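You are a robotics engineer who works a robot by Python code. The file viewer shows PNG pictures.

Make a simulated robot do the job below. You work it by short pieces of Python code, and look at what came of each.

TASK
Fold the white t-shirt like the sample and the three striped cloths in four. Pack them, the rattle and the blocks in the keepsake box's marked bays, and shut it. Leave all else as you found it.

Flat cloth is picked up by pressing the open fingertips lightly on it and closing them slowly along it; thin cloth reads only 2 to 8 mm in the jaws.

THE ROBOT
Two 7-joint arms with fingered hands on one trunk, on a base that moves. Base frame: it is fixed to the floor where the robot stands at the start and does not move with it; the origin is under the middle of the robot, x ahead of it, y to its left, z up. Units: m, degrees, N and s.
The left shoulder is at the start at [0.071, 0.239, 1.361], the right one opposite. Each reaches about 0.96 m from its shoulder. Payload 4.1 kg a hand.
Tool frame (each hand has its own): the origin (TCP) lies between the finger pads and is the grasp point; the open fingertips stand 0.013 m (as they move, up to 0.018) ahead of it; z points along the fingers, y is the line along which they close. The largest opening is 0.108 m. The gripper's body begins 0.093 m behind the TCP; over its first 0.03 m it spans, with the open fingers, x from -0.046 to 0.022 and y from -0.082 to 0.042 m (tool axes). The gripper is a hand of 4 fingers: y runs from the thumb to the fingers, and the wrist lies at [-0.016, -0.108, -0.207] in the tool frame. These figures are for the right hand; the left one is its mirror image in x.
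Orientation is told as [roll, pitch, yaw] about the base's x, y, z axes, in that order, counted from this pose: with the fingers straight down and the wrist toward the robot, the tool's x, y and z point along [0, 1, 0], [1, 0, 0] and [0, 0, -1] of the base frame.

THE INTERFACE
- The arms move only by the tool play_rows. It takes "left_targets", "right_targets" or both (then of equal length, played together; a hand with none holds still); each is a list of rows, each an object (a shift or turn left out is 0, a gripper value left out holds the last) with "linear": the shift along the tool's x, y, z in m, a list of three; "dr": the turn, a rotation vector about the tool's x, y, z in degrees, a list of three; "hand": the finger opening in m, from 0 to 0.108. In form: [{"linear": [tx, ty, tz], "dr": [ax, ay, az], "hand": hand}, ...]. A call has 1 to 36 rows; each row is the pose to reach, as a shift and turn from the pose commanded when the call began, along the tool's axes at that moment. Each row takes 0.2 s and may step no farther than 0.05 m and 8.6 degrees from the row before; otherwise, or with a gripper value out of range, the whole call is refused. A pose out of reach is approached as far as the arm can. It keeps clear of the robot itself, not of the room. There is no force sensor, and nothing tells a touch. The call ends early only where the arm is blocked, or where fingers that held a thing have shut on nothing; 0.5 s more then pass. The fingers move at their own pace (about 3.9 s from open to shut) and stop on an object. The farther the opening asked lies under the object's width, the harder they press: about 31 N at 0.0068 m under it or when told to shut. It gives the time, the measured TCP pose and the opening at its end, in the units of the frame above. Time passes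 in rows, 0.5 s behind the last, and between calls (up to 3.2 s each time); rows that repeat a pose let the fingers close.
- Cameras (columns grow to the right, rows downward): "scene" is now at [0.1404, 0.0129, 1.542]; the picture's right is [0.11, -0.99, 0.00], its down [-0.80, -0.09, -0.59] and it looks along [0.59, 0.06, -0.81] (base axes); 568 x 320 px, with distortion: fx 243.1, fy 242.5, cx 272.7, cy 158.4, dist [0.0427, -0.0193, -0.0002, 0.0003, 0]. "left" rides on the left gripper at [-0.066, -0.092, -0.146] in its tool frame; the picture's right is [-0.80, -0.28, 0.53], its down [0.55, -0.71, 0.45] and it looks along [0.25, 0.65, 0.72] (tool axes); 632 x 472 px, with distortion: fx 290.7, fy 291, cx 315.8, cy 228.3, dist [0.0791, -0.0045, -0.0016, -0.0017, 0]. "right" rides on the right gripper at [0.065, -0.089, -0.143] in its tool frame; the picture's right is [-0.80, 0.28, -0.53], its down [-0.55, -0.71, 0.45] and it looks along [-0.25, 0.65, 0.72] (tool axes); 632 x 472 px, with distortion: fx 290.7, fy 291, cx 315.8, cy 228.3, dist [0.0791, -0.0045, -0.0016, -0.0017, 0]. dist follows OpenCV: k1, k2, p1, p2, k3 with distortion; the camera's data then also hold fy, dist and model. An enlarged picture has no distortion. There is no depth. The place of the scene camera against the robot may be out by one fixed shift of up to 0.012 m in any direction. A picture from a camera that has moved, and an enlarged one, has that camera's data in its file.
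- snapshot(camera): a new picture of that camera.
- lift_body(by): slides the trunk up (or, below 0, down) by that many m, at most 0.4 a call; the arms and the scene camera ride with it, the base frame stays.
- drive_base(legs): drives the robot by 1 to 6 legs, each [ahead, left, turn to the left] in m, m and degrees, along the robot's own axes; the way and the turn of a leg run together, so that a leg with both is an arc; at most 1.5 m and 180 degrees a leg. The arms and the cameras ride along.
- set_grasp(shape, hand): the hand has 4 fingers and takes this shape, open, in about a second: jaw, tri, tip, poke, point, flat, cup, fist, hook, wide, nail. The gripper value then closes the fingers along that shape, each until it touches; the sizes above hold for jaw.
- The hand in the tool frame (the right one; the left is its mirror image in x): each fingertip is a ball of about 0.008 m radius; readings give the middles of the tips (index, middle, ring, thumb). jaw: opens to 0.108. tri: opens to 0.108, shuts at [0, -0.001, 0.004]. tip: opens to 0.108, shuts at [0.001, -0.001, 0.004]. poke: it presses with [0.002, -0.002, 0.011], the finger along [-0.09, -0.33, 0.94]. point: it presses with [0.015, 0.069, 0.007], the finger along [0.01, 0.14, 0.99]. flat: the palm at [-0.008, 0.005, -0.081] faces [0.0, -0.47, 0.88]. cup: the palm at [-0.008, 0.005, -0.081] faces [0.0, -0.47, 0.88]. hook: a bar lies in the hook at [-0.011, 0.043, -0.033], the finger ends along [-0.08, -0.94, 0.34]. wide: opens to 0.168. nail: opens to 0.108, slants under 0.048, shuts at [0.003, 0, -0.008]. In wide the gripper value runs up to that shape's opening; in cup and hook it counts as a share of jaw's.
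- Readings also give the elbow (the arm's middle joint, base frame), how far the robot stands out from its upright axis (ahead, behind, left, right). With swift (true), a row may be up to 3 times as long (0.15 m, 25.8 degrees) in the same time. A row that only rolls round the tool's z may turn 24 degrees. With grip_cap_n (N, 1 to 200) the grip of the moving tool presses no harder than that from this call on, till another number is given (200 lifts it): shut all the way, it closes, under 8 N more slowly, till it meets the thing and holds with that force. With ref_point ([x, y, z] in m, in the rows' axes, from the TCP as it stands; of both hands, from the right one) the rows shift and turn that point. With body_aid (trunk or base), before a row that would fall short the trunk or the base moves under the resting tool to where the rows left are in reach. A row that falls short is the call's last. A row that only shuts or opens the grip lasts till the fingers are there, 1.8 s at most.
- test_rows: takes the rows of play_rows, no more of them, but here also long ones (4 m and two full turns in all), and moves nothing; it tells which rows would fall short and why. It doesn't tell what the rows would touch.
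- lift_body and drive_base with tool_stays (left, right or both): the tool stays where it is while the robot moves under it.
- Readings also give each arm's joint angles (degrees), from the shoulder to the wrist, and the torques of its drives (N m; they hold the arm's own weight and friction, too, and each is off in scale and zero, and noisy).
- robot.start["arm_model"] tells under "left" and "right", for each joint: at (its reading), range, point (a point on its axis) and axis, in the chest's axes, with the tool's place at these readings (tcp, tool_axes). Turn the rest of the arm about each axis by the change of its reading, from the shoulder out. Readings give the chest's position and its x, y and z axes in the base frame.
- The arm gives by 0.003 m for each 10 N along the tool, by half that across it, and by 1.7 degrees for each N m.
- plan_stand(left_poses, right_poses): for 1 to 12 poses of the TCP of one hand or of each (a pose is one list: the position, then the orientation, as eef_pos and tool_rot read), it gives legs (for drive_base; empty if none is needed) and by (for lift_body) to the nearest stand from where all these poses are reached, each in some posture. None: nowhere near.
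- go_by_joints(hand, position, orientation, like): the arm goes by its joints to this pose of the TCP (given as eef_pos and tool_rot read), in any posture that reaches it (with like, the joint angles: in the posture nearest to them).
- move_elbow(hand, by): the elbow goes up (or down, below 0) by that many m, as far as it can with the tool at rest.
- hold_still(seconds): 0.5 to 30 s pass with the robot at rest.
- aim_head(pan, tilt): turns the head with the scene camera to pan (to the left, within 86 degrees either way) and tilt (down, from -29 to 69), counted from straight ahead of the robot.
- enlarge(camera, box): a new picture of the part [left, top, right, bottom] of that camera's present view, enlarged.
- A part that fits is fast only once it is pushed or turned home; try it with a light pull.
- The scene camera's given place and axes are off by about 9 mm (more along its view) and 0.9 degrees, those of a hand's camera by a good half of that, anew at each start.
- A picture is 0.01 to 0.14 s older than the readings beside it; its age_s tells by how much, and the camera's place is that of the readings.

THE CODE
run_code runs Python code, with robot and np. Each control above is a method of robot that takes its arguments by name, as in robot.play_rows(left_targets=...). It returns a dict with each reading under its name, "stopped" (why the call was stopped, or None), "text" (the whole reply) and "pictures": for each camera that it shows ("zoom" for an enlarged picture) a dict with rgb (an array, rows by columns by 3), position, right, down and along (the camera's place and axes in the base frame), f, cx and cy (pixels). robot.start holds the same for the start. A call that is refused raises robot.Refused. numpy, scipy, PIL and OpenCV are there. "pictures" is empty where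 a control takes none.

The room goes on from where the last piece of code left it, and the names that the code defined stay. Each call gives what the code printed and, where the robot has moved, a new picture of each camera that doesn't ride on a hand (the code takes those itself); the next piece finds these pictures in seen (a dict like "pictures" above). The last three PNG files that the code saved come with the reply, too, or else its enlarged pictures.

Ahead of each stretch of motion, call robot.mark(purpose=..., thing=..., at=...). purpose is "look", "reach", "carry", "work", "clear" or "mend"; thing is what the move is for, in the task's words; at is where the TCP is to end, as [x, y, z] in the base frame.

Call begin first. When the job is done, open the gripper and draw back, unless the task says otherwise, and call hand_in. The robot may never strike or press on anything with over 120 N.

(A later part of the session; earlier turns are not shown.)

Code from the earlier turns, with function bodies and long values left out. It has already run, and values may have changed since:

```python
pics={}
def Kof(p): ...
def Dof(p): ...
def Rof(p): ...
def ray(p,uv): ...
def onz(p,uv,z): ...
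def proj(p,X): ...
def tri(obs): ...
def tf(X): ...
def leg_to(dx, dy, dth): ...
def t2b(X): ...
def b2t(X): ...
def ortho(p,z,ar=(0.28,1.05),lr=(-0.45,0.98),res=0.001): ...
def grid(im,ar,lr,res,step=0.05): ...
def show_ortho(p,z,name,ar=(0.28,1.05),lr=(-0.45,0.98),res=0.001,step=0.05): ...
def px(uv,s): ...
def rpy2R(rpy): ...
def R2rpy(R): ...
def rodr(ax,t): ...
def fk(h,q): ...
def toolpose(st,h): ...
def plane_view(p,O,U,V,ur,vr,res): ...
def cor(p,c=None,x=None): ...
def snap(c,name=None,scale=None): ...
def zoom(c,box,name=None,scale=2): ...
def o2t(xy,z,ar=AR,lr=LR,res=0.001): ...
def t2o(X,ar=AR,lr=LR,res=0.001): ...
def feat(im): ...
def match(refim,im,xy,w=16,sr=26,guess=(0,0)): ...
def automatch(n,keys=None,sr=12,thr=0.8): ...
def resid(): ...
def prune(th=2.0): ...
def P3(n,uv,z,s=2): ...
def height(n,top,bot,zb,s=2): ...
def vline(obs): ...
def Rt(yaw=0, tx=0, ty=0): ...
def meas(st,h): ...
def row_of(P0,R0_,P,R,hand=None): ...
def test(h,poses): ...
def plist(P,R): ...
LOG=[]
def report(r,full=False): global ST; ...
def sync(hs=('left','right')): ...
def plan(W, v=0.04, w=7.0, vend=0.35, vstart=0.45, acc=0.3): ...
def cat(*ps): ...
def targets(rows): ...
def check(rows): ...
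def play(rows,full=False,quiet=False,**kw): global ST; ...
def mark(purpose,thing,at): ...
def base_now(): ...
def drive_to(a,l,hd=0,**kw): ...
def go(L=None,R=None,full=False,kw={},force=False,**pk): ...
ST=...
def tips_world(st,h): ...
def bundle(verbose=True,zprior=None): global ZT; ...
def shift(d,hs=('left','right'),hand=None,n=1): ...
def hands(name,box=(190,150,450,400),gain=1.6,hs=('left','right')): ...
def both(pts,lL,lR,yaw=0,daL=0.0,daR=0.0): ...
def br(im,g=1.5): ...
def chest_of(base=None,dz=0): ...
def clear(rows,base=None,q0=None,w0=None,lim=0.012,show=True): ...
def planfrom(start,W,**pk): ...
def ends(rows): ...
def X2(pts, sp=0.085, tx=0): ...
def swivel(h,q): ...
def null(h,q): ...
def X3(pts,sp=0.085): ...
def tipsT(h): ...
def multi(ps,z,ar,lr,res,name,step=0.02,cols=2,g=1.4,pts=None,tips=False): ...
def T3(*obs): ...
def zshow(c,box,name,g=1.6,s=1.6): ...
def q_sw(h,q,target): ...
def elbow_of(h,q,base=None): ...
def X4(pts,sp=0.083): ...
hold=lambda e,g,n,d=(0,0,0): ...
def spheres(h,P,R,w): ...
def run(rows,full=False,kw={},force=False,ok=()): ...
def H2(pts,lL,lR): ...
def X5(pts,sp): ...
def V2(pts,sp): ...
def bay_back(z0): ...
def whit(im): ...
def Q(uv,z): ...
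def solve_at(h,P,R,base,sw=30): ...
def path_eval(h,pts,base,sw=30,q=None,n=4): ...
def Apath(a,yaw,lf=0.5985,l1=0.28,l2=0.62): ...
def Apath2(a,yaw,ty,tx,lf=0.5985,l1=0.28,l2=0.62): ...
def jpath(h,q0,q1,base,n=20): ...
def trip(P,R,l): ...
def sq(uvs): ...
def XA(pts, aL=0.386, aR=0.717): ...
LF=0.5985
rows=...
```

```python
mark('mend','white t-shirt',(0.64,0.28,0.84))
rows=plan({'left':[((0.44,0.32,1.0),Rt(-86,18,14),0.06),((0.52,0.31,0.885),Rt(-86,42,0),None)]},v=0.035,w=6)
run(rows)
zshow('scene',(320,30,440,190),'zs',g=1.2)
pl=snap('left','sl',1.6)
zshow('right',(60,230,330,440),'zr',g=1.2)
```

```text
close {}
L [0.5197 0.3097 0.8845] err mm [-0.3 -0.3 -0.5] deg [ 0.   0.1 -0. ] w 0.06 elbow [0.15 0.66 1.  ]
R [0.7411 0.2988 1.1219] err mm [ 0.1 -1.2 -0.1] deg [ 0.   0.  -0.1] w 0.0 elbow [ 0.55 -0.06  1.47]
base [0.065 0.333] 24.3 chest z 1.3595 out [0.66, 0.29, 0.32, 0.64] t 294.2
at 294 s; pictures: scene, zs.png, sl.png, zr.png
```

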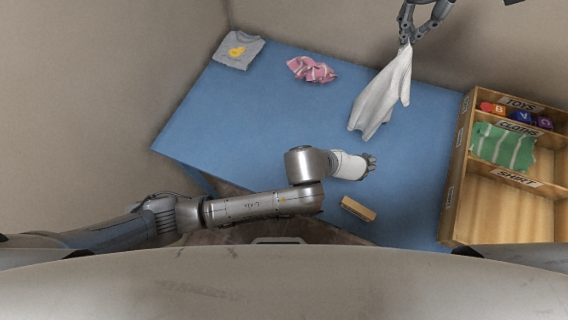

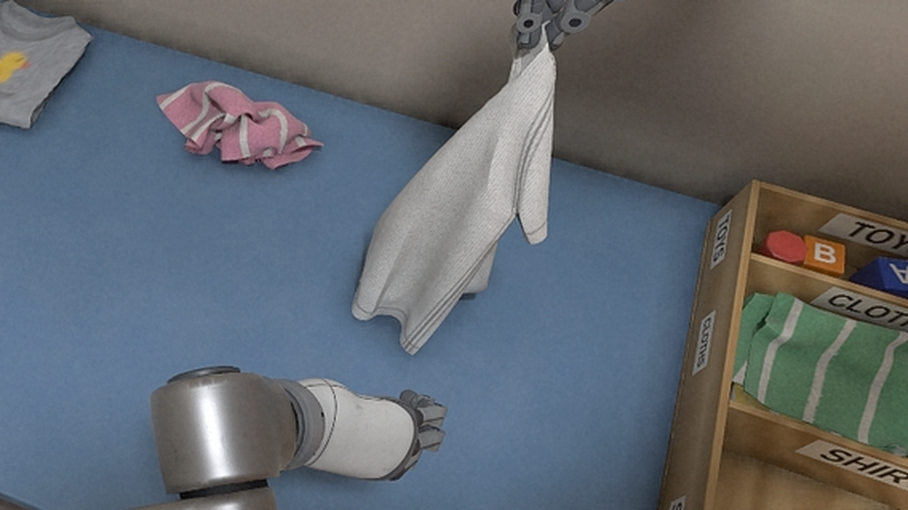

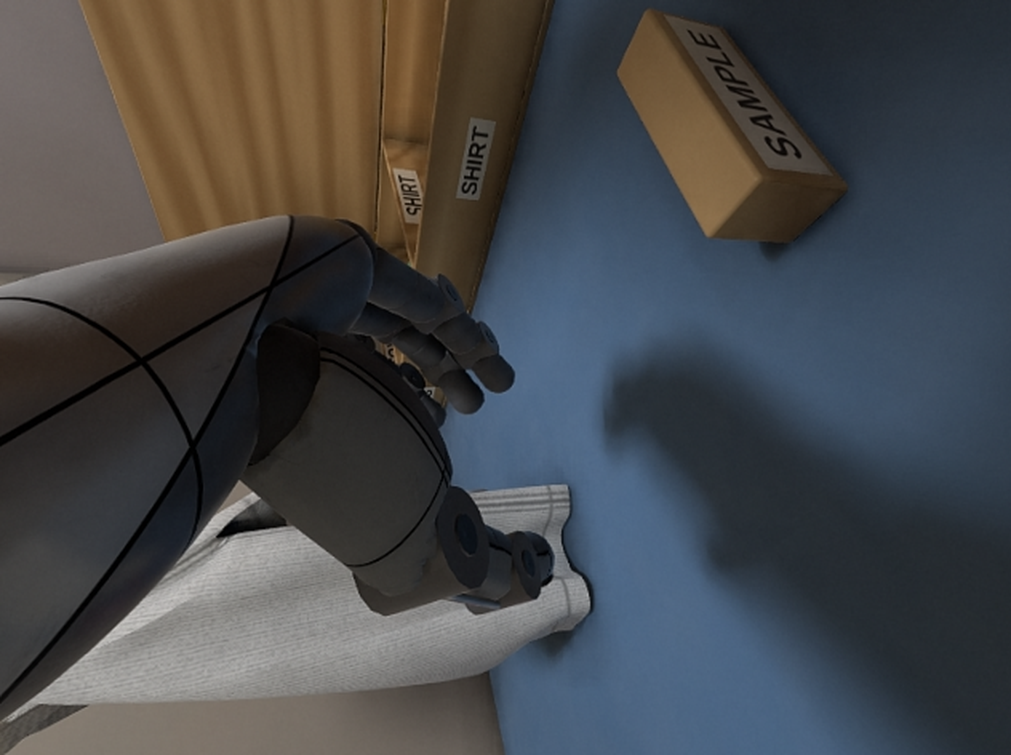

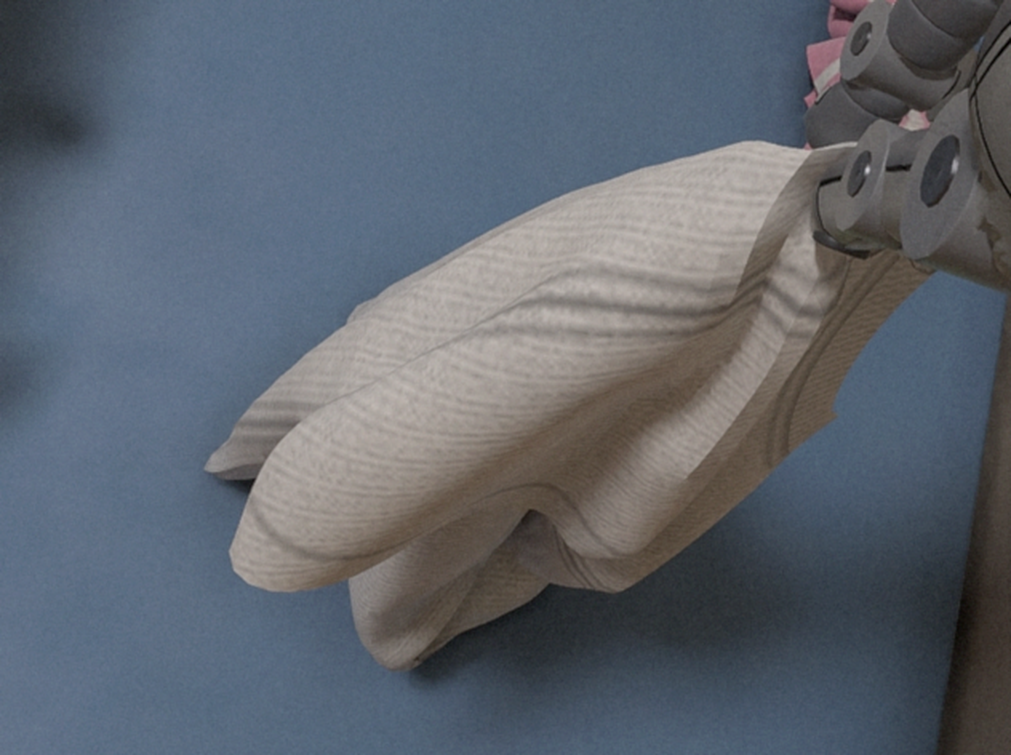

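```python
print('corner',T3(('zs',(412,354),1.6),('sl',(568,486),1.6),('zr',(205,468),1.6)))
print('ridge2',T3(('zs',(362,320),1.6),('sl',(591,600),1.6)))
print('valley',T3(('zs',(392,316),1.6),('sl',(563,535),1.6)))
print('armpit',T3(('zs',(517,212),1.6),('sl',(220,535),1.6)))
zshow('scene',(340,85,400,150),'zs2',g=1.2)
zshow('left',(280,280,400,430),'zl2',g=1.4)
```

```text
corner (array([0.6642, 0.2637, 0.7837]), [[0.0, 0.7], [-0.5, -0.4], [2.7, -1.3]])
ridge2 (array([0.6863, 0.3299, 0.7844]), [[-2.6, -1.6], [-1.1, -5.5]])
valley (array([0.6999, 0.2917, 0.7842]), [[2.2, 2.0], [0.2, 4.6]])
armpit (array([0.6828, 0.253 , 1.0054]), [[0.5, 0.4], [-0.2, 0.9]])
at 294 s; pictures: zs2.png, zl2.png
```

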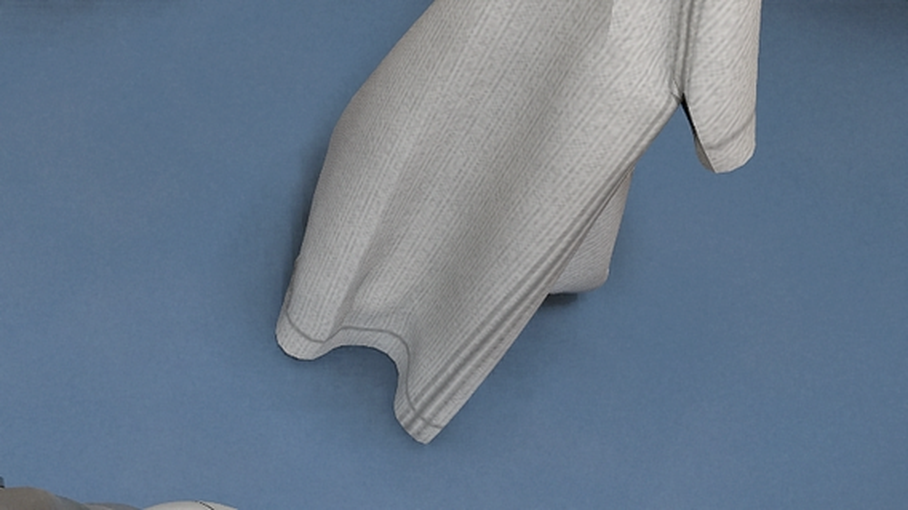

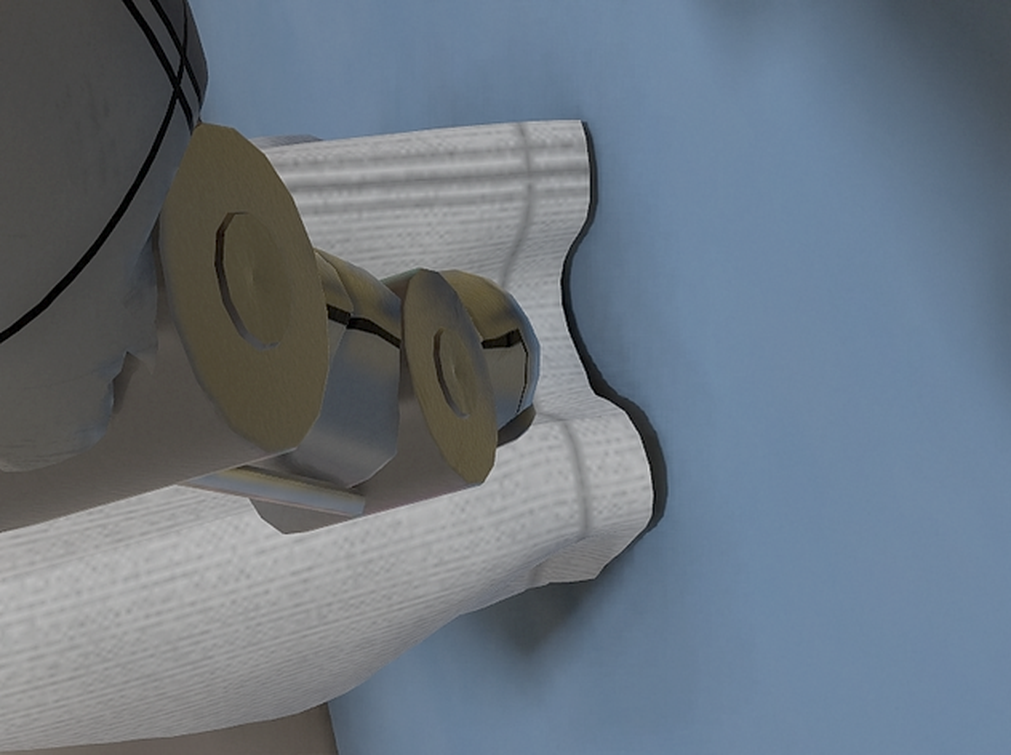

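```python
G=np.array([0.692,0.272,0.826]); RG=Rt(-72,50,0)
mark('mend','white t-shirt',G)
u=np.array([np.cos(np.radians(18)),np.sin(np.radians(18)),0])
rows=plan({'left':[(G-u*0.085+[0,0.005,0.018],Rt(-75,48),0.054),(G-u*0.04+[0,0,0.004],RG,None),(G,RG,None)]},v=0.028,vend=0.3)
run(rows)
zshow('left',(200,180,440,420),'zl2',g=1.5)
zshow('right',(60,230,330,440),'zr',g=1.2)
zshow('scene',(330,85,410,160),'zs2',g=1.2)
```

```text
close {}
L [0.692  0.2718 0.8263] err mm [-0.  -0.2  0.3] deg [-0.1 -0.2 -0.1] w 0.0545 elbow [0.33 0.57 1.11]
R [0.7412 0.2989 1.1223] err mm [ 0.2 -1.1  0.3] deg [ 0.   0.  -0.1] w 0.0 elbow [ 0.55 -0.06  1.47]
base [0.065 0.333] 24.3 chest z 1.3602 out [0.66, 0.29, 0.32, 0.64] t 298.5
at 298 s; pictures: scene, zl2.png, zr.png, zs2.png
```

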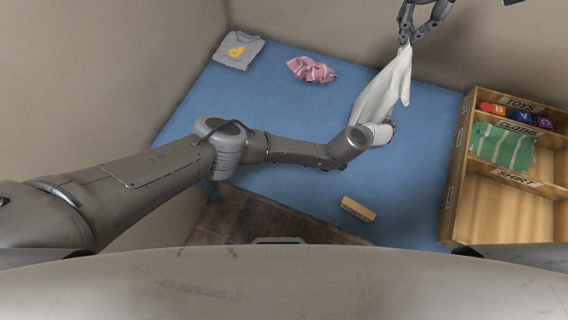

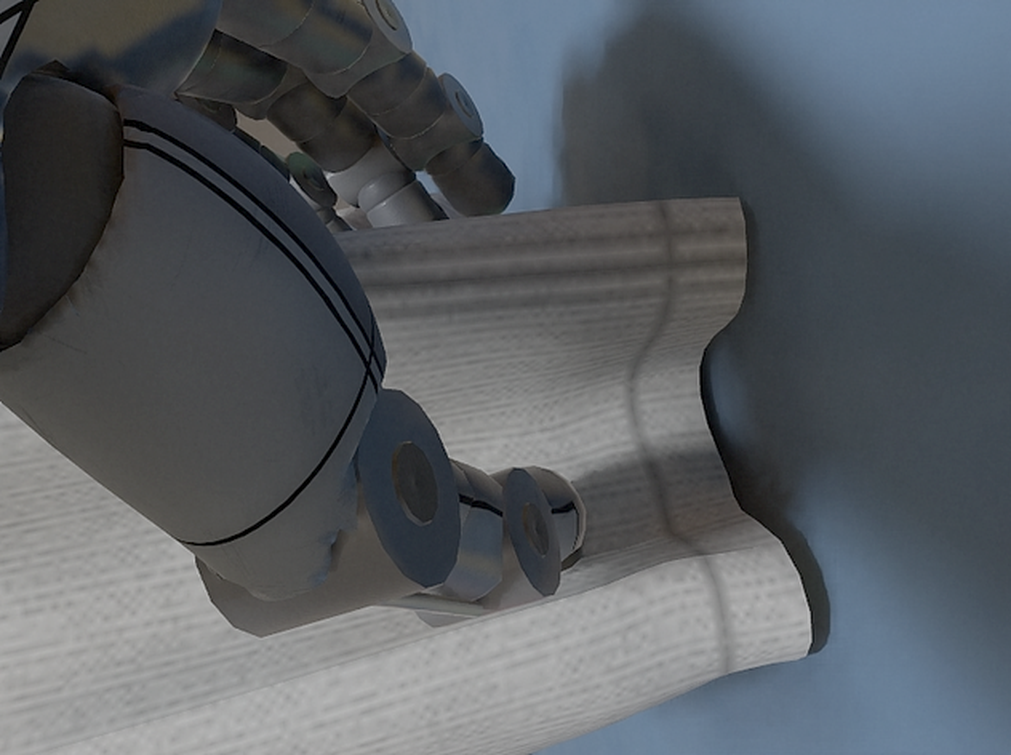

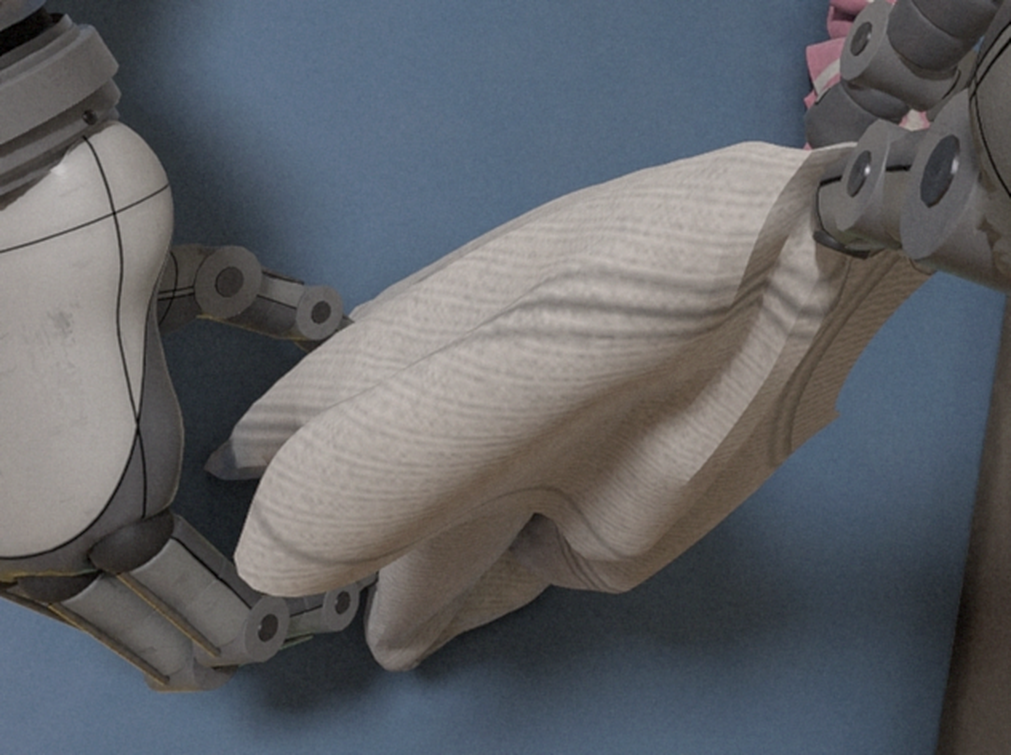

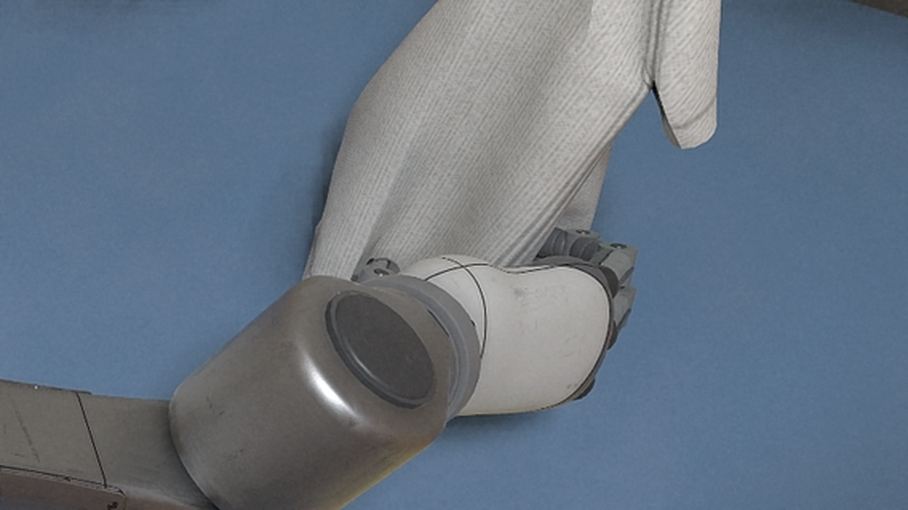

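```python
r=play(shift((0,0,0),('left',),hand=0,n=1),True)
zshow('left',(200,180,440,420),'zl2',g=1.5)
zshow('right',(60,230,330,440),'zr',g=1.2)
```

```text
L [0.692  0.2719 0.8264] err mm [ 0.  -0.1  0.4] deg [-0.1 -0.1 -0.1] w 0.0 elbow [0.33 0.57 1.11]
   q [50.9, -8.8, -100.0, 50.6, -24.6, -27.6, 37.8] tau [16.99, -5.77, 5.1, 3.62, -0.61, -0.17, 0.19] 
   tips [[-0.0096, 0.0017, 0.0035], [0.0086, 0.002, 0.0048], [0.028, 0.0005, -0.0005], [-0.0005, -0.0084, 0.0046]]
R [0.7411 0.2991 1.1224] err mm [ 0.1 -0.9  0.4] deg [ 0.   0.  -0.1] w 0.0 elbow [ 0.55 -0.06  1.47]
   q [90.0, 82.2, -101.2, 113.4, 113.7, -31.9, -25.4] tau [18.96, 5.48, 9.48, -2.36, -0.65, 0.76, -0.02] 
   tips [[0.0097, 0.0042, 0.0056], [-0.0106, 0.0013, 0.0036], [-0.028, 0.001, 0.0005], [0.0011, -0.0085, 0.0033]]
base [0.065 0.333] 24.3 chest z 1.3602 out [0.66, 0.29, 0.32, 0.64] t 301.8
at 302 s; pictures: scene, zl2.png, zr.png
```

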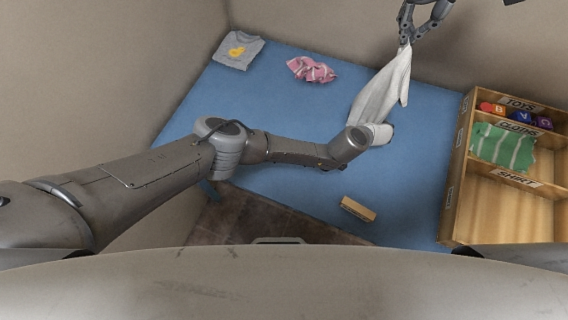

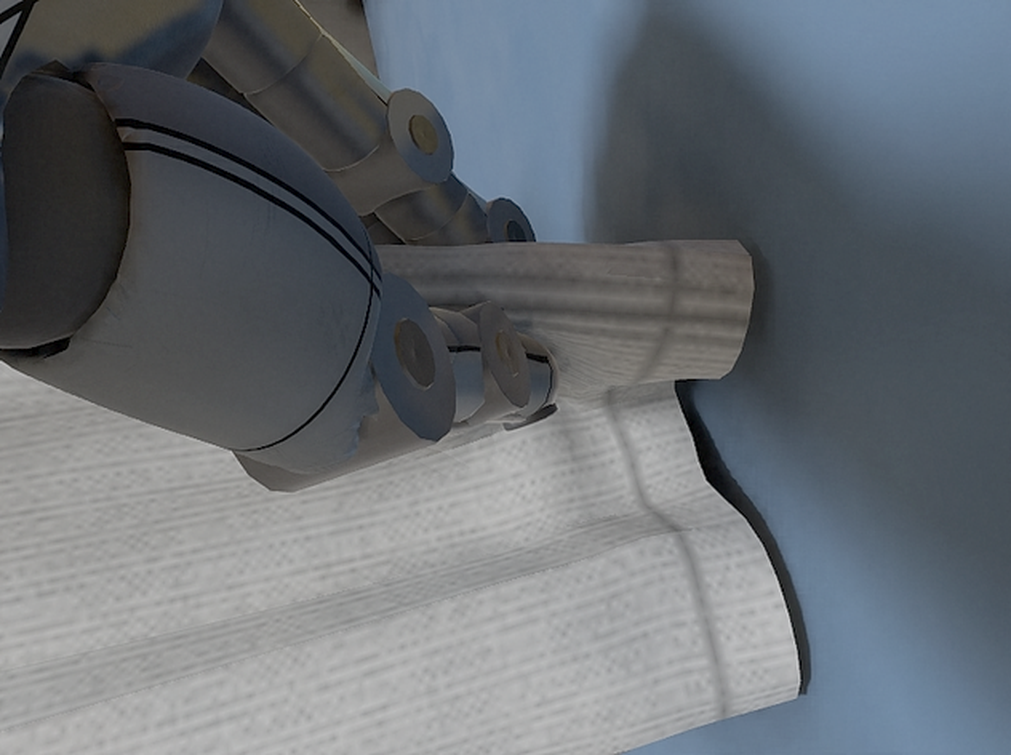

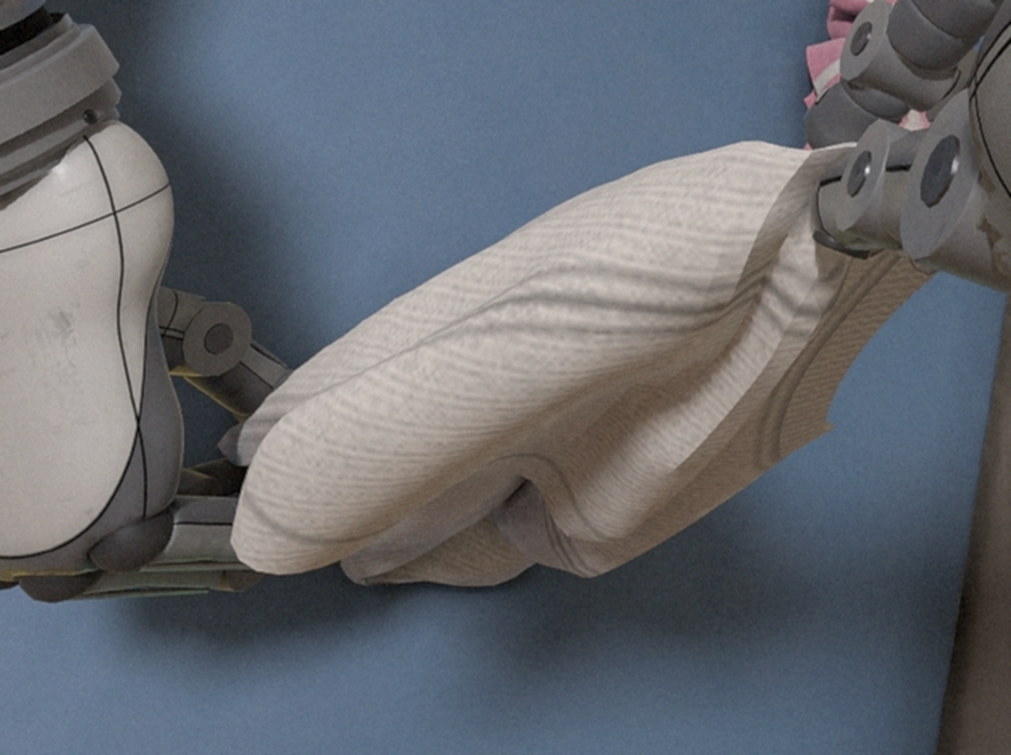

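```python
Cc=np.array([0.741,0.30,1.122]); wp=[]
for th,l,yaw,tx,ty in ((25,0.28,-76,42,4),(45,0.29,-80,26,12),(65,0.297,-84,10,20),(87,0.30,-86,-4,26)):
    t=np.radians(th); wp.append(((Cc[0]-0.297*np.sin(t),l,Cc[2]-0.297*np.cos(t)),Rt(yaw,tx,ty),None))
mark('mend','white t-shirt',wp[-1][0])
rows=plan({'left':wp},v=0.026,vend=0.2)
print(check(rows)); clear(rows)
r=run(rows,True)
zshow('scene',(280,20,460,220),'zs',g=1.2)
hands('h0',(40,20,600,460),gain=1.3)
```

```text
(18, ['every row is in reach'])
left ik worst [ 0.     0.018 16.   ] q end [  87.   31. -106.  121.   25.    3.   50.] elbow end [0.37 0.79 1.37] l range [0.59 0.79]
close: {}
close {}
L [0.4436 0.3    1.1068] err mm [-0.8  0.   0.3] deg [ 0.2 -0.1 -0.1] w 0.0 elbow [0.37 0.79 1.37]
   q [87.0, 30.1, -105.5, 121.4, 25.5, 1.6, 49.9] tau [20.03, 5.06, 8.75, 2.19, -0.58, 0.87, 0.09] 
   tips [[-0.0103, 0.0006, 0.0041], [0.0094, 0.0009, 0.0054], [0.028, 0.0005, -0.0005], [-0.0005, -0.0084, 0.0046]]
R [0.7411 0.2992 1.1224] err mm [ 0.1 -0.8  0.4] deg [0. 0. 0.] w 0.0 elbow [ 0.55 -0.06  1.47]
   q [89.9, 82.3, -101.1, 113.4, 113.9, -32.0, -25.7] tau [18.87, 5.15, 9.21, -2.41, -0.71, 0.79, -0.01] 
   tips [[0.0097, 0.0042, 0.0056], [-0.0106, 0.0013, 0.0036], [-0.028, 0.001, 0.0005], [0.0011, -0.0085, 0.0033]]
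base [0.065 0.333] 24.3 chest z 1.3602 out [0.66, 0.29, 0.37, 0.64] t 307.2
at 308 s; pictures: scene, zs.png, h0.png
```

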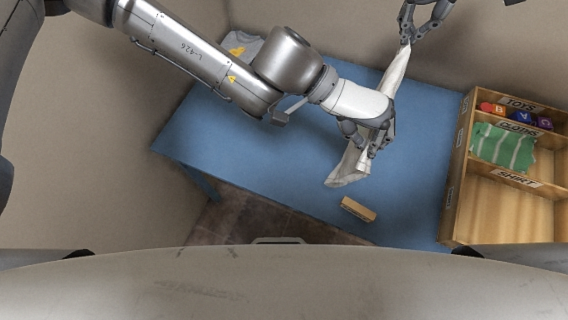

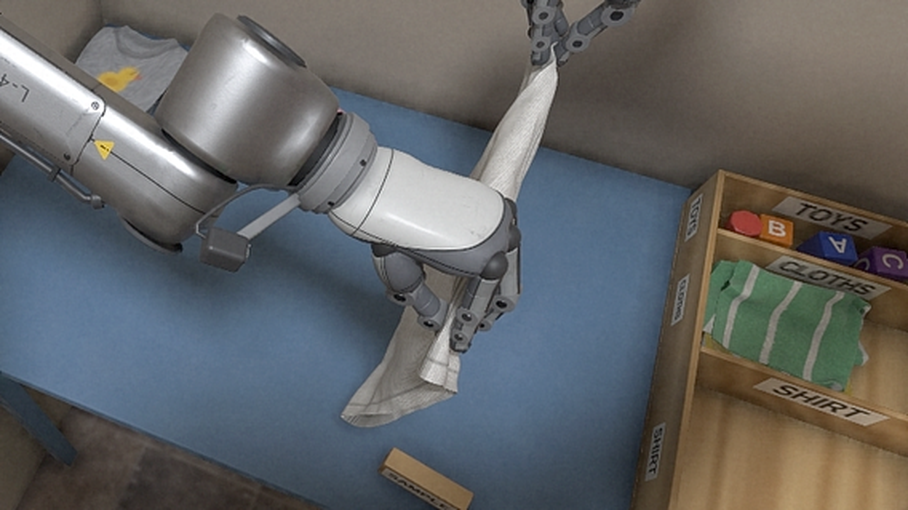

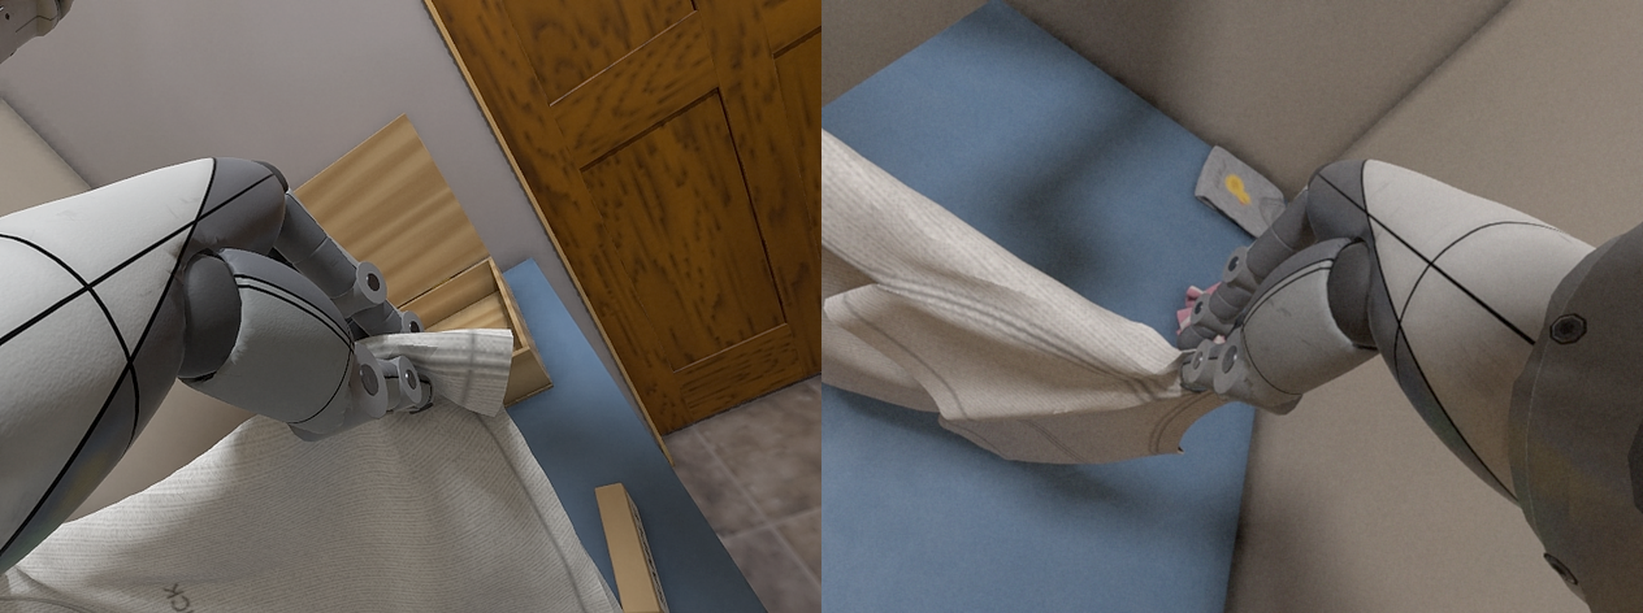

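```python
qL=q_sw('left',ST['left_joint angles'],35); print(np.round(qL),swivel('left',qL),elbow_of('left',qL))
def XL(pts):
    # (aR,lR,zR,tyR, aL,lL,zL,tyL)
    return {'right':[((p[0],p[1],p[2]),Rt(84,0,p[3]),None) for p in pts],'left':[((p[4],p[5],p[6]),Rt(-86,-4,p[7]),None) for p in pts]}
lay=XL([(0.735,0.37,1.10,0, 0.440,0.375,1.115,24),(0.725,0.48,1.02,5, 0.430,0.50,1.04,18),(0.717,0.58,0.915,10, 0.421,0.612,0.93,10),(0.712,0.64,0.84,14, 0.416,0.68,0.845,2),(0.712,0.66,0.815,15, 0.416,0.70,0.818,0)])
rows=plan(lay,v=0.028,vend=0.25)
print(len(rows['left'])); clear(rows,q0={'left':qL,'right':ST['right_joint angles']},lim=0.06)
print([round(np.linalg.norm(a[0]-b[0]),3) for a,b in zip(rows['left'],rows['right'])])
```

```text
[ 38.   9. -44. 103. -98.  71. 140.] 35.427239984783434 [0.2689 0.6951 1.0745]
21
right ik worst [ 0.     0.024 17.   ] q end [  67.   17. -116.   53.   68.   11.   24.] elbow end [0.57 0.28 1.21] l range [-0.05  0.28]
left ik worst [ 0.     0.006 20.   ] q end [ 24.  37. -38.  73. -96.  79.  87.] elbow end [0.11 0.84 1.09] l range [0.7  0.84]
close: {('right', 'table'): (0.034, 20, 13), ('left', 'table'): (0.042, 20, 13), ('left', 'leftwall'): (0.038, 16, 25)}
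[np.float64(0.296), np.float64(0.296), np.float64(0.295), np.float64(0.296), np.float64(0.296), np.float64(0.296), np.float64(0.296), np.float64(0.296), np.float64(0.296), np.float64(0.297), np.float64(0.297), np.float64(0.297), np.float64(0.298), np.float64(0.298), np.float64(0.298), np.float64(0.298), np.float64(0.299), np.float64(0.299), np.float64(0.299), np.float64(0.299), np.float64(0.299)]
at 308 s; pictures: none, as the robot has not moved
```

```python
for ty in (10,0):
    r1=plan(XL([(0.736,0.35,1.112,0, 0.441,0.352,1.112,ty)]),v=0.02,w=5,vend=0.3)
    info=clear(r1,lim=0.06)
    qL=q_sw('left',info['left'],30); print(np.round(qL),swivel('left',qL),elbow_of('left',qL))
    lay=XL([(0.725,0.48,1.025,5, 0.430,0.50,1.04,ty),(0.717,0.58,0.915,10, 0.421,0.612,0.93,5),(0.712,0.64,0.84,14, 0.416,0.68,0.845,0),(0.712,0.66,0.815,15, 0.416,0.70,0.818,0)])
    r2=planfrom(ends(r1),lay,v=0.028,vend=0.25)
    clear(r2,q0={'left':qL,'right':info['right']},lim=0.06); print()
```

```text
right ik worst [0.    0.026 1.   ] q end [  92.   75. -104.  113.  107.  -28.  -15.] elbow end [ 0.58 -0.02  1.47] l range [-0.05 -0.02]
left ik worst [0.    0.024 5.   ] q end [ 106.   31. -118.  125.   30.    3.   55.] elbow end [0.38 0.76 1.49] l range [0.76 0.79]
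close: {}
[  40.    6.  -35.  106. -108.   94.  147.] 30.354165007794638 [0.285  0.6782 1.0811]
right ik worst [ 0.     0.023 15.   ] q end [  67.   17. -116.   53.   68.   11.   25.] elbow end [0.57 0.28 1.21] l range [-0.01  0.28]
left ik worst [0.    0.009 0.   ] q end [  21.   32.  -27.   73. -105.   87.   85.] elbow end [0.11 0.81 1.06] l range [0.69 0.81]
close: {('right', 'table'): (0.034, 18, 13), ('left', 'table'): (0.042, 18, 13)}

right ik worst [0.    0.022 2.   ] q end [  92.   75. -104.  113.  107.  -28.  -15.] elbow end [ 0.58 -0.02  1.47] l range [-0.06 -0.02]
left ik worst [0.    0.001 4.   ] q end [ 118.   25. -123.  124.   35.    4.   60.] elbow end [0.38 0.69 1.55] l range [0.69 0.79]
close: {}
[  43.    2.  -35.  106. -114.  103.  151.] 30.596090965368422 [0.3092 0.655  1.0954]
right ik worst [ 0.     0.024 15.   ] q end [  67.   17. -116.   53.   68.   11.   25.] elbow end [0.57 0.28 1.21] l range [-0.01  0.28]
left ik worst [0.    0.013 0.   ] q end [  20.   30.  -24.   74. -107.   89.   85.] elbow end [0.11 0.8  1.06] l range [0.66 0.8 ]
close: {('right', 'table'): (0.034, 18, 13), ('left', 'table'): (0.042, 18, 13)}
at 308 s; pictures: none, as the robot has not moved
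```

```python
def XL(pts):
    return {'right':[((p[0],p[1],p[2]),Rt(84,0,p[3]),None) for p in pts],'left':[((p[4],p[5],p[6]),Rt(p[9],p[8],p[7]),None) for p in pts]}
for ty,tx,yaw in ((26,8,-86),(26,15,-86),(20,15,-86),(26,-4,-70),(26,8,-70),(30,10,-75),(26,-4,-100),(26,8,-100)):
    r1=plan(XL([(0.736,0.35,1.112,0, 0.441,0.352,1.112,ty,tx,yaw)]),v=0.02,w=4,vend=0.3)
    info=clear(r1,show=False)
    qL=q_sw('left',info['left'],30); print(ty,tx,yaw,np.round(info['left']),np.round(qL),round(swivel('left',qL)),np.round(elbow_of('left',qL),2))
```

```text
26 8 -86 [  78.   40. -101.  130.   16.   -8.   45.] [ 29.  14. -43. 136.  65. -75. -23.] 30 [0.21 0.71 1.04]
26 15 -86 [ 73.  40. -98. 133.   9. -17.  43.] [ 27.  16. -47. 139.  57. -72. -23.] 30 [0.19 0.72 1.04]
20 15 -86 [  80.   39. -102.  134.   11.  -20.   45.] [ 30.  13. -48. 139.  54. -78. -21.] 30 [0.21 0.71 1.04]
26 -4 -70 [ 73.  41. -97. 132.  19. -16.  53.] [ 28.  15. -45. 137.  59. -73.  -6.] 31 [0.2  0.72 1.04]
26 8 -70 [ 67.  39. -94. 137.   7. -32.  52.] [ 53.  35. -79. 140.  25. -42.  28.] 68 [0.26 0.84 1.18]
30 10 -75 [ 63.  40. -92. 135.   6. -24.  47.] [ 42.  33. -68. 140.  38. -43.   8.] 58 [0.22 0.83 1.13]
26 -4 -100 [  99.   32. -119.  114.   23.   28.   48.] [ 38.   8. -37.  96. -88.  88. 126.] 30 [0.27 0.69 1.07]
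26 8 -100 [  90.   37. -111.  122.   18.   12.   41.] [ 34.  11. -36. 105. -94.  81. 123.] 31 [0.24 0.7  1.06]
at 308 s; pictures: none, as the robot has not moved
```

```python
mark('work','white t-shirt',(0.712,0.66,0.815))
r1=plan(XL([(0.743,0.35,1.112,0, 0.448,0.352,1.112,26,6,-78)]),v=0.018,w=4,vend=0.3)
r=run(r1,True)
print(r['left_joint angles'])
assert r['left_joint angles'][5]<-6
r=robot.move_elbow(hand='left',by=-0.27); report(r,True)
hands('h0',(40,20,600,460),gain=1.3)
```

```text
close {}
L [0.4475 0.352  1.1119] err mm [-0.5  0.  -0.1] deg [-0.1 -0.1 -0.1] w 0.0 elbow [0.31 0.86 1.31]
   q [73.8, 39.6, -97.3, 132.0, 14.5, -17.3, 48.4] tau [18.16, 5.29, 8.54, 3.89, -0.88, 0.67, 0.16] 
   tips [[-0.01, 0.0022, 0.0048], [0.0094, 0.0009, 0.0054], [0.028, 0.0005, -0.0005], [-0.0005, -0.0084, 0.0046]]
R [0.7433 0.3493 1.1128] err mm [ 0.3 -0.7  0.8] deg [0.1 0.  0. ] w 0.0 elbow [ 0.57 -0.02  1.47]
   q [90.4, 75.7, -102.1, 111.8, 108.3, -29.3, -17.7] tau [20.99, 6.52, 9.05, -2.06, -0.92, 0.92, 0.01] 
   tips [[0.0097, 0.0042, 0.0056], [-0.0106, 0.0013, 0.0036], [-0.028, 0.001, 0.0005], [0.0011, -0.0085, 0.0033]]
base [0.065 0.333] 24.3 chest z 1.3602 out [0.69, 0.29, 0.45, 0.62] t 309.3
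[73.8, 39.6, -97.3, 132.0, 14.5, -17.3, 48.4]
L [0.4468 0.3516 1.112 ] err mm [-1.2 -0.4  0. ] deg [-0.1  0.1  0.1] w 0.0 elbow [0.2  0.72 1.04]
   q [28.7, 14.6, -46.3, 137.0, 56.9, -72.7, -14.5] tau [12.43, -2.06, 4.42, 5.96, -0.46, 1.07, 0.04] 
   tips [[-0.01, 0.0022, 0.0048], [0.0094, 0.0009, 0.0054], [0.028, 0.0005, -0.0005], [-0.0005, -0.0084, 0.0046]]
R [0.7429 0.3487 1.1125] err mm [-0.1 -1.3  0.5] deg [0. 0. 0.] w 0.0 elbow [ 0.57 -0.02  1.47]
   q [90.4, 75.7, -102.1, 111.7, 108.4, -29.3, -17.8] tau [21.22, 5.48, 9.47, -2.69, -0.86, 0.81, 0.03] 
   tips [[0.0097, 0.0042, 0.0056], [-0.0106, 0.0013, 0.0036], [-0.028, 0.001, 0.0005], [0.0011, -0.0085, 0.0033]]
base [0.065 0.333] 24.3 chest z 1.3596 out [0.69, 0.29, 0.38, 0.62] t 311.2
at 311 s; pictures: scene, h0.png
```

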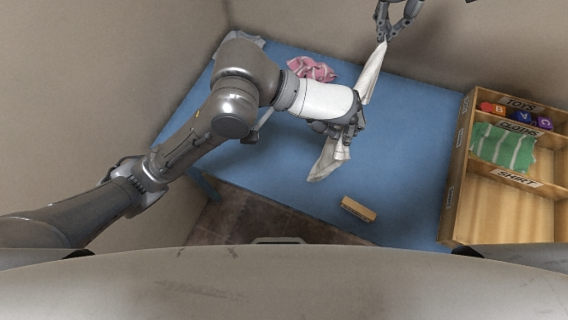

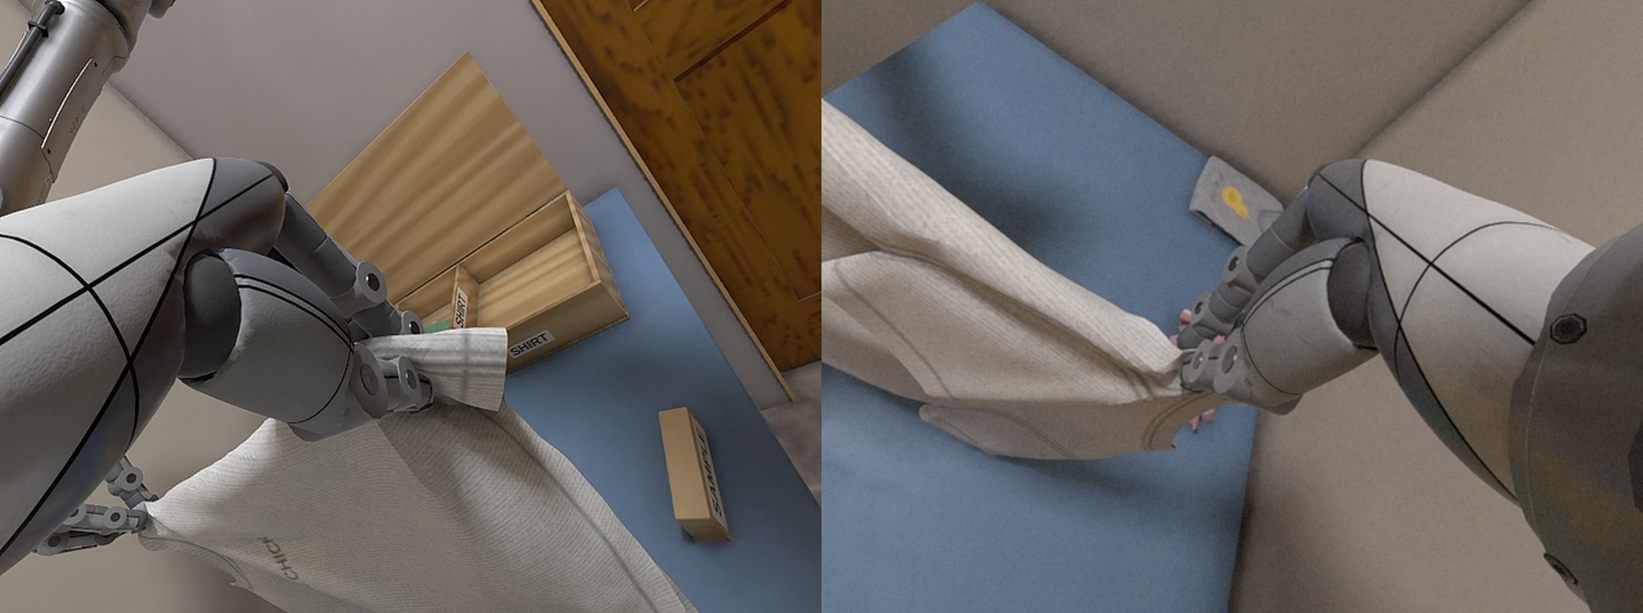

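```python
lay=XL([(0.735,0.44,1.065,2, 0.440,0.455,1.072,22,4,-80),(0.724,0.54,0.98,6, 0.429,0.565,0.99,15,0,-84),(0.715,0.615,0.88,10, 0.420,0.65,0.89,6,-2,-86),(0.711,0.655,0.822,13, 0.416,0.695,0.826,0,-2,-86)])
rows=plan(lay,v=0.028,vend=0.25)
clear(rows,lim=0.06)
for sw in (60,45):
    qR=q_sw('right',ST['right_joint angles'],sw); print(np.round(qR),swivel('right',qR),elbow_of('right',qR))
    clear(rows,q0={'left':ST['left_joint angles'],'right':qR},lim=0.06)
```

```text
right ik worst [ 0.     0.031 15.   ] q end [  69.   18. -117.   57.   72.    8.   22.] elbow end [0.58 0.28 1.22] l range [-0.01  0.28]
left ik worst [ 0.     0.008 18.   ] q end [ 23.  40. -41. 101.  80. -77. -69.] elbow end [0.1  0.85 1.09] l range [0.73 0.85]
close: {('right', 'table'): (0.041, 18, 13), ('left', 'table'): (0.05, 18, 13), ('left', 'leftwall'): (0.027, 13, 25)}
[ 38.  56. -24. 111.  80. -76. -13.] 60.398279169460665 [ 0.5507 -0.0257  1.2127]
right ik worst [ 0.     0.029 18.   ] q end [ 44.  11. -45.  56.  64. -37. -35.] elbow end [0.5  0.25 1.1 ] l range [-0.01  0.25]
left ik worst [ 0.     0.008 18.   ] q end [ 23.  40. -41. 101.  80. -77. -69.] elbow end [0.1  0.85 1.09] l range [0.73 0.85]
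close: {('right', 'table'): (0.041, 18, 13), ('left', 'table'): (0.05, 18, 13), ('left', 'leftwall'): (0.027, 13, 25)}
[ 34.  45. -13. 110.  73. -89. -16.] 44.9996346053539 [0.5389 0.0147 1.1583]
right ik worst [ 0.     0.027 18.   ] q end [ 41.   6. -34.  55.  58. -42. -40.] elbow end [0.48 0.26 1.09] l range [0.03 0.26]
left ik worst [ 0.     0.008 18.   ] q end [ 23.  40. -41. 101.  80. -77. -69.] elbow end [0.1  0.85 1.09] l range [0.73 0.85]
close: {('right', 'table'): (0.041, 18, 13), ('left', 'table'): (0.05, 18, 13), ('left', 'leftwall'): (0.027, 13, 25)}
at 311 s; pictures: none, as the robot has not moved
```

```python
r=robot.move_elbow(hand='right',by=-0.28); report(r,True)
r0=plan(XL([(0.743,0.275,1.128,0, 0.448,0.277,1.135,26,4,-80)]),v=0.016,vend=0.3,vstart=0.3)
lay=XL([(0.740,0.35,1.105,0, 0.445,0.357,1.112,24,4,-80),(0.732,0.44,1.045,2, 0.437,0.458,1.052,18,2,-82),(0.722,0.53,0.955,6, 0.427,0.558,0.963,11,0,-84),(0.714,0.595,0.865,10, 0.419,0.632,0.873,4,-2,-86),(0.711,0.635,0.82,12, 0.416,0.675,0.824,-2,-2,-86)])
r1=planfrom(ends(r0),lay,v=0.026,vend=0.25,vstart=0.3)
rows=cat(r0,r1); print(check(rows)); clear(rows,lim=0.06)
```

```text
L [0.4472 0.3515 1.1124] err mm [-0.8 -0.5  0.4] deg [0.1 0.1 0. ] w 0.0 elbow [0.2  0.72 1.04]
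   q [28.9, 14.6, -46.4, 137.1, 56.5, -72.8, -14.1] tau [12.65, -2.37, 3.87, 6.49, -0.57, 1.05, 0.1] 
   tips [[-0.01, 0.0022, 0.0048], [0.0094, 0.0009, 0.0054], [0.028, 0.0005, -0.0005], [-0.0005, -0.0084, 0.0046]]
R [0.7427 0.3485 1.1125] err mm [-0.3 -1.5  0.5] deg [-0.   0.1  0.1] w 0.0 elbow [ 0.54 -0.01  1.2 ]
   q [36.1, 51.9, -19.7, 110.9, 77.8, -80.6, -14.2] tau [20.03, 12.7, 8.44, 3.19, -0.81, 0.76, 0.04] 
   tips [[0.0097, 0.0042, 0.0056], [-0.0092, 0.0015, 0.0044], [-0.028, 0.001, 0.0005], [0.0017, -0.0068, 0.0032]]
base [0.065 0.333] 24.3 chest z 1.3593 out [0.69, 0.29, 0.38, 0.6] t 314.7
(31, ['every row is in reach'])
right ik worst [ 0.     0.018 30.   ] q end [ 41.  11. -41.  59.  61. -41. -35.] elbow end [0.49 0.24 1.09] l range [-0.06  0.24]
left ik worst [0.    0.009 6.   ] q end [ 23.  39. -44. 103.  76. -76. -65.] elbow end [0.1  0.84 1.09] l range [0.66 0.84]
close: {('right', 'table'): (0.04, 30, 13), ('left', 'table'): (0.049, 30, 13), ('left', 'leftwall'): (0.037, 30, 25)}
at 315 s; pictures: scene
```

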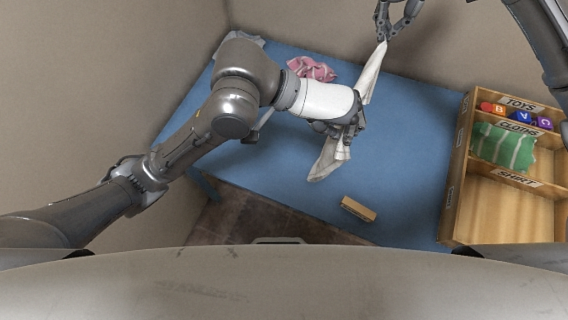

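```python
r=run(rows,True)
zs=zshow('scene',(170,60,370,220),'zs',g=1.1)
hands('h0',(40,20,600,460),gain=1.2)
```

```text
close {}
L [0.4165 0.675  0.8239] err mm [ 0.5  0.  -0.1] deg [-0.  -0.1 -0. ] w 0.0 elbow [0.11 0.87 1.12]
   q [29.2, 44.8, -54.5, 104.2, 81.1, -67.1, -62.3] tau [15.3, 8.33, 6.73, 5.55, -0.26, 0.22, 0.09] 
   tips [[-0.01, 0.0022, 0.0048], [0.0086, 0.0018, 0.0055], [0.028, 0.0005, -0.0005], [-0.0005, -0.0084, 0.0046]]
R [0.7117 0.6341 0.8198] err mm [ 0.7 -0.9 -0.2] deg [ 0.1 -0.1 -0.1] w 0.0 elbow [0.49 0.23 1.09]
   q [40.1, 11.9, -40.4, 60.8, 60.3, -40.8, -34.7] tau [22.63, 2.08, 4.77, 7.03, -0.56, 0.78, 0.01] 
   tips [[0.0097, 0.0042, 0.0056], [-0.0086, 0.0021, 0.0045], [-0.028, 0.001, 0.0005], [0.0008, -0.0077, 0.0026]]
base [0.065 0.333] 24.3 chest z 1.3598 out [0.77, 0.29, 0.56, 0.35] t 322.6
at 323 s; pictures: scene, zs.png, h0.png
```

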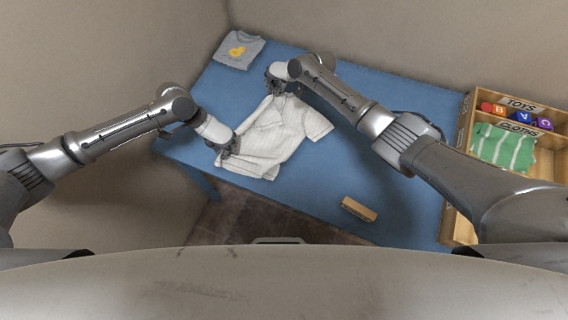

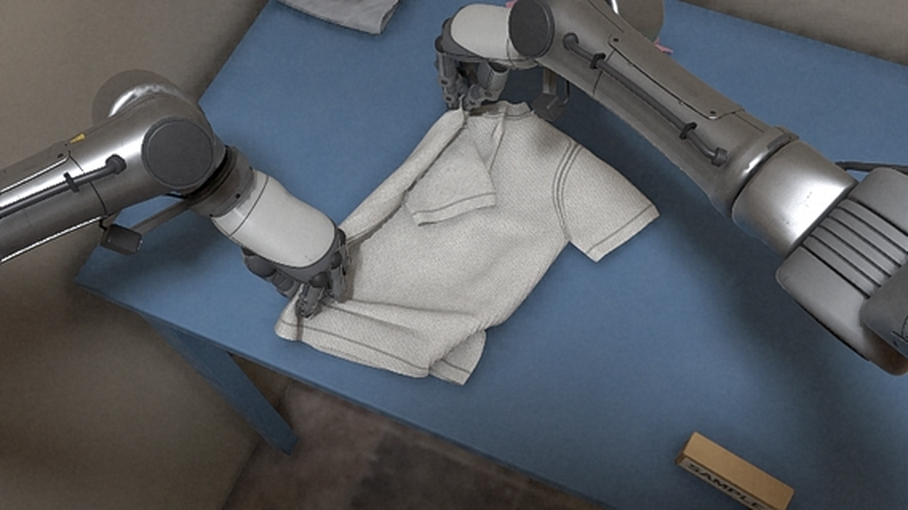

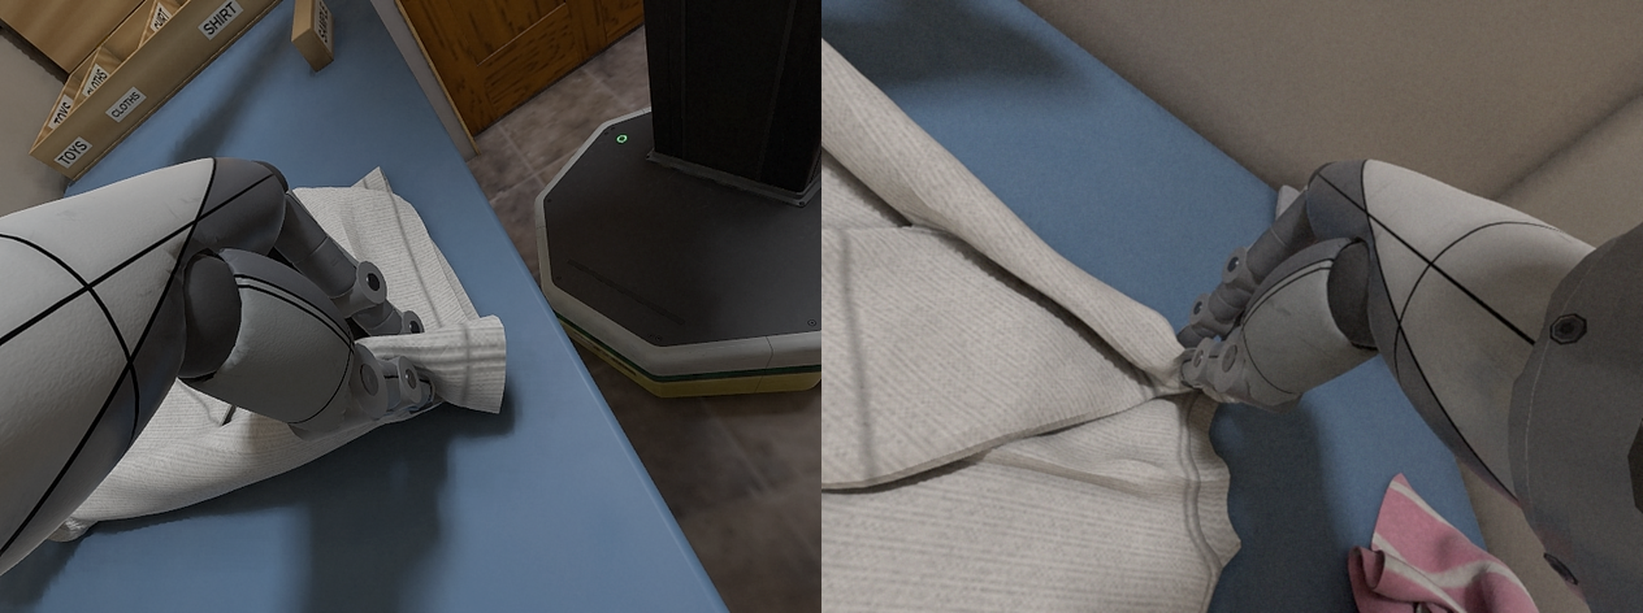

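```python
zs=zoom('scene',(200,75,350,195),'sh1',None); pl=snap('left','shl'); pr=snap('right','shr')
multi([zs,pr],0.785,(0.34,0.80),(0.28,0.76),0.0006,'m0',step=0.02,cols=2,g=1.0,tips=True)
```

```text
at 323 s; pictures: m0.png
```

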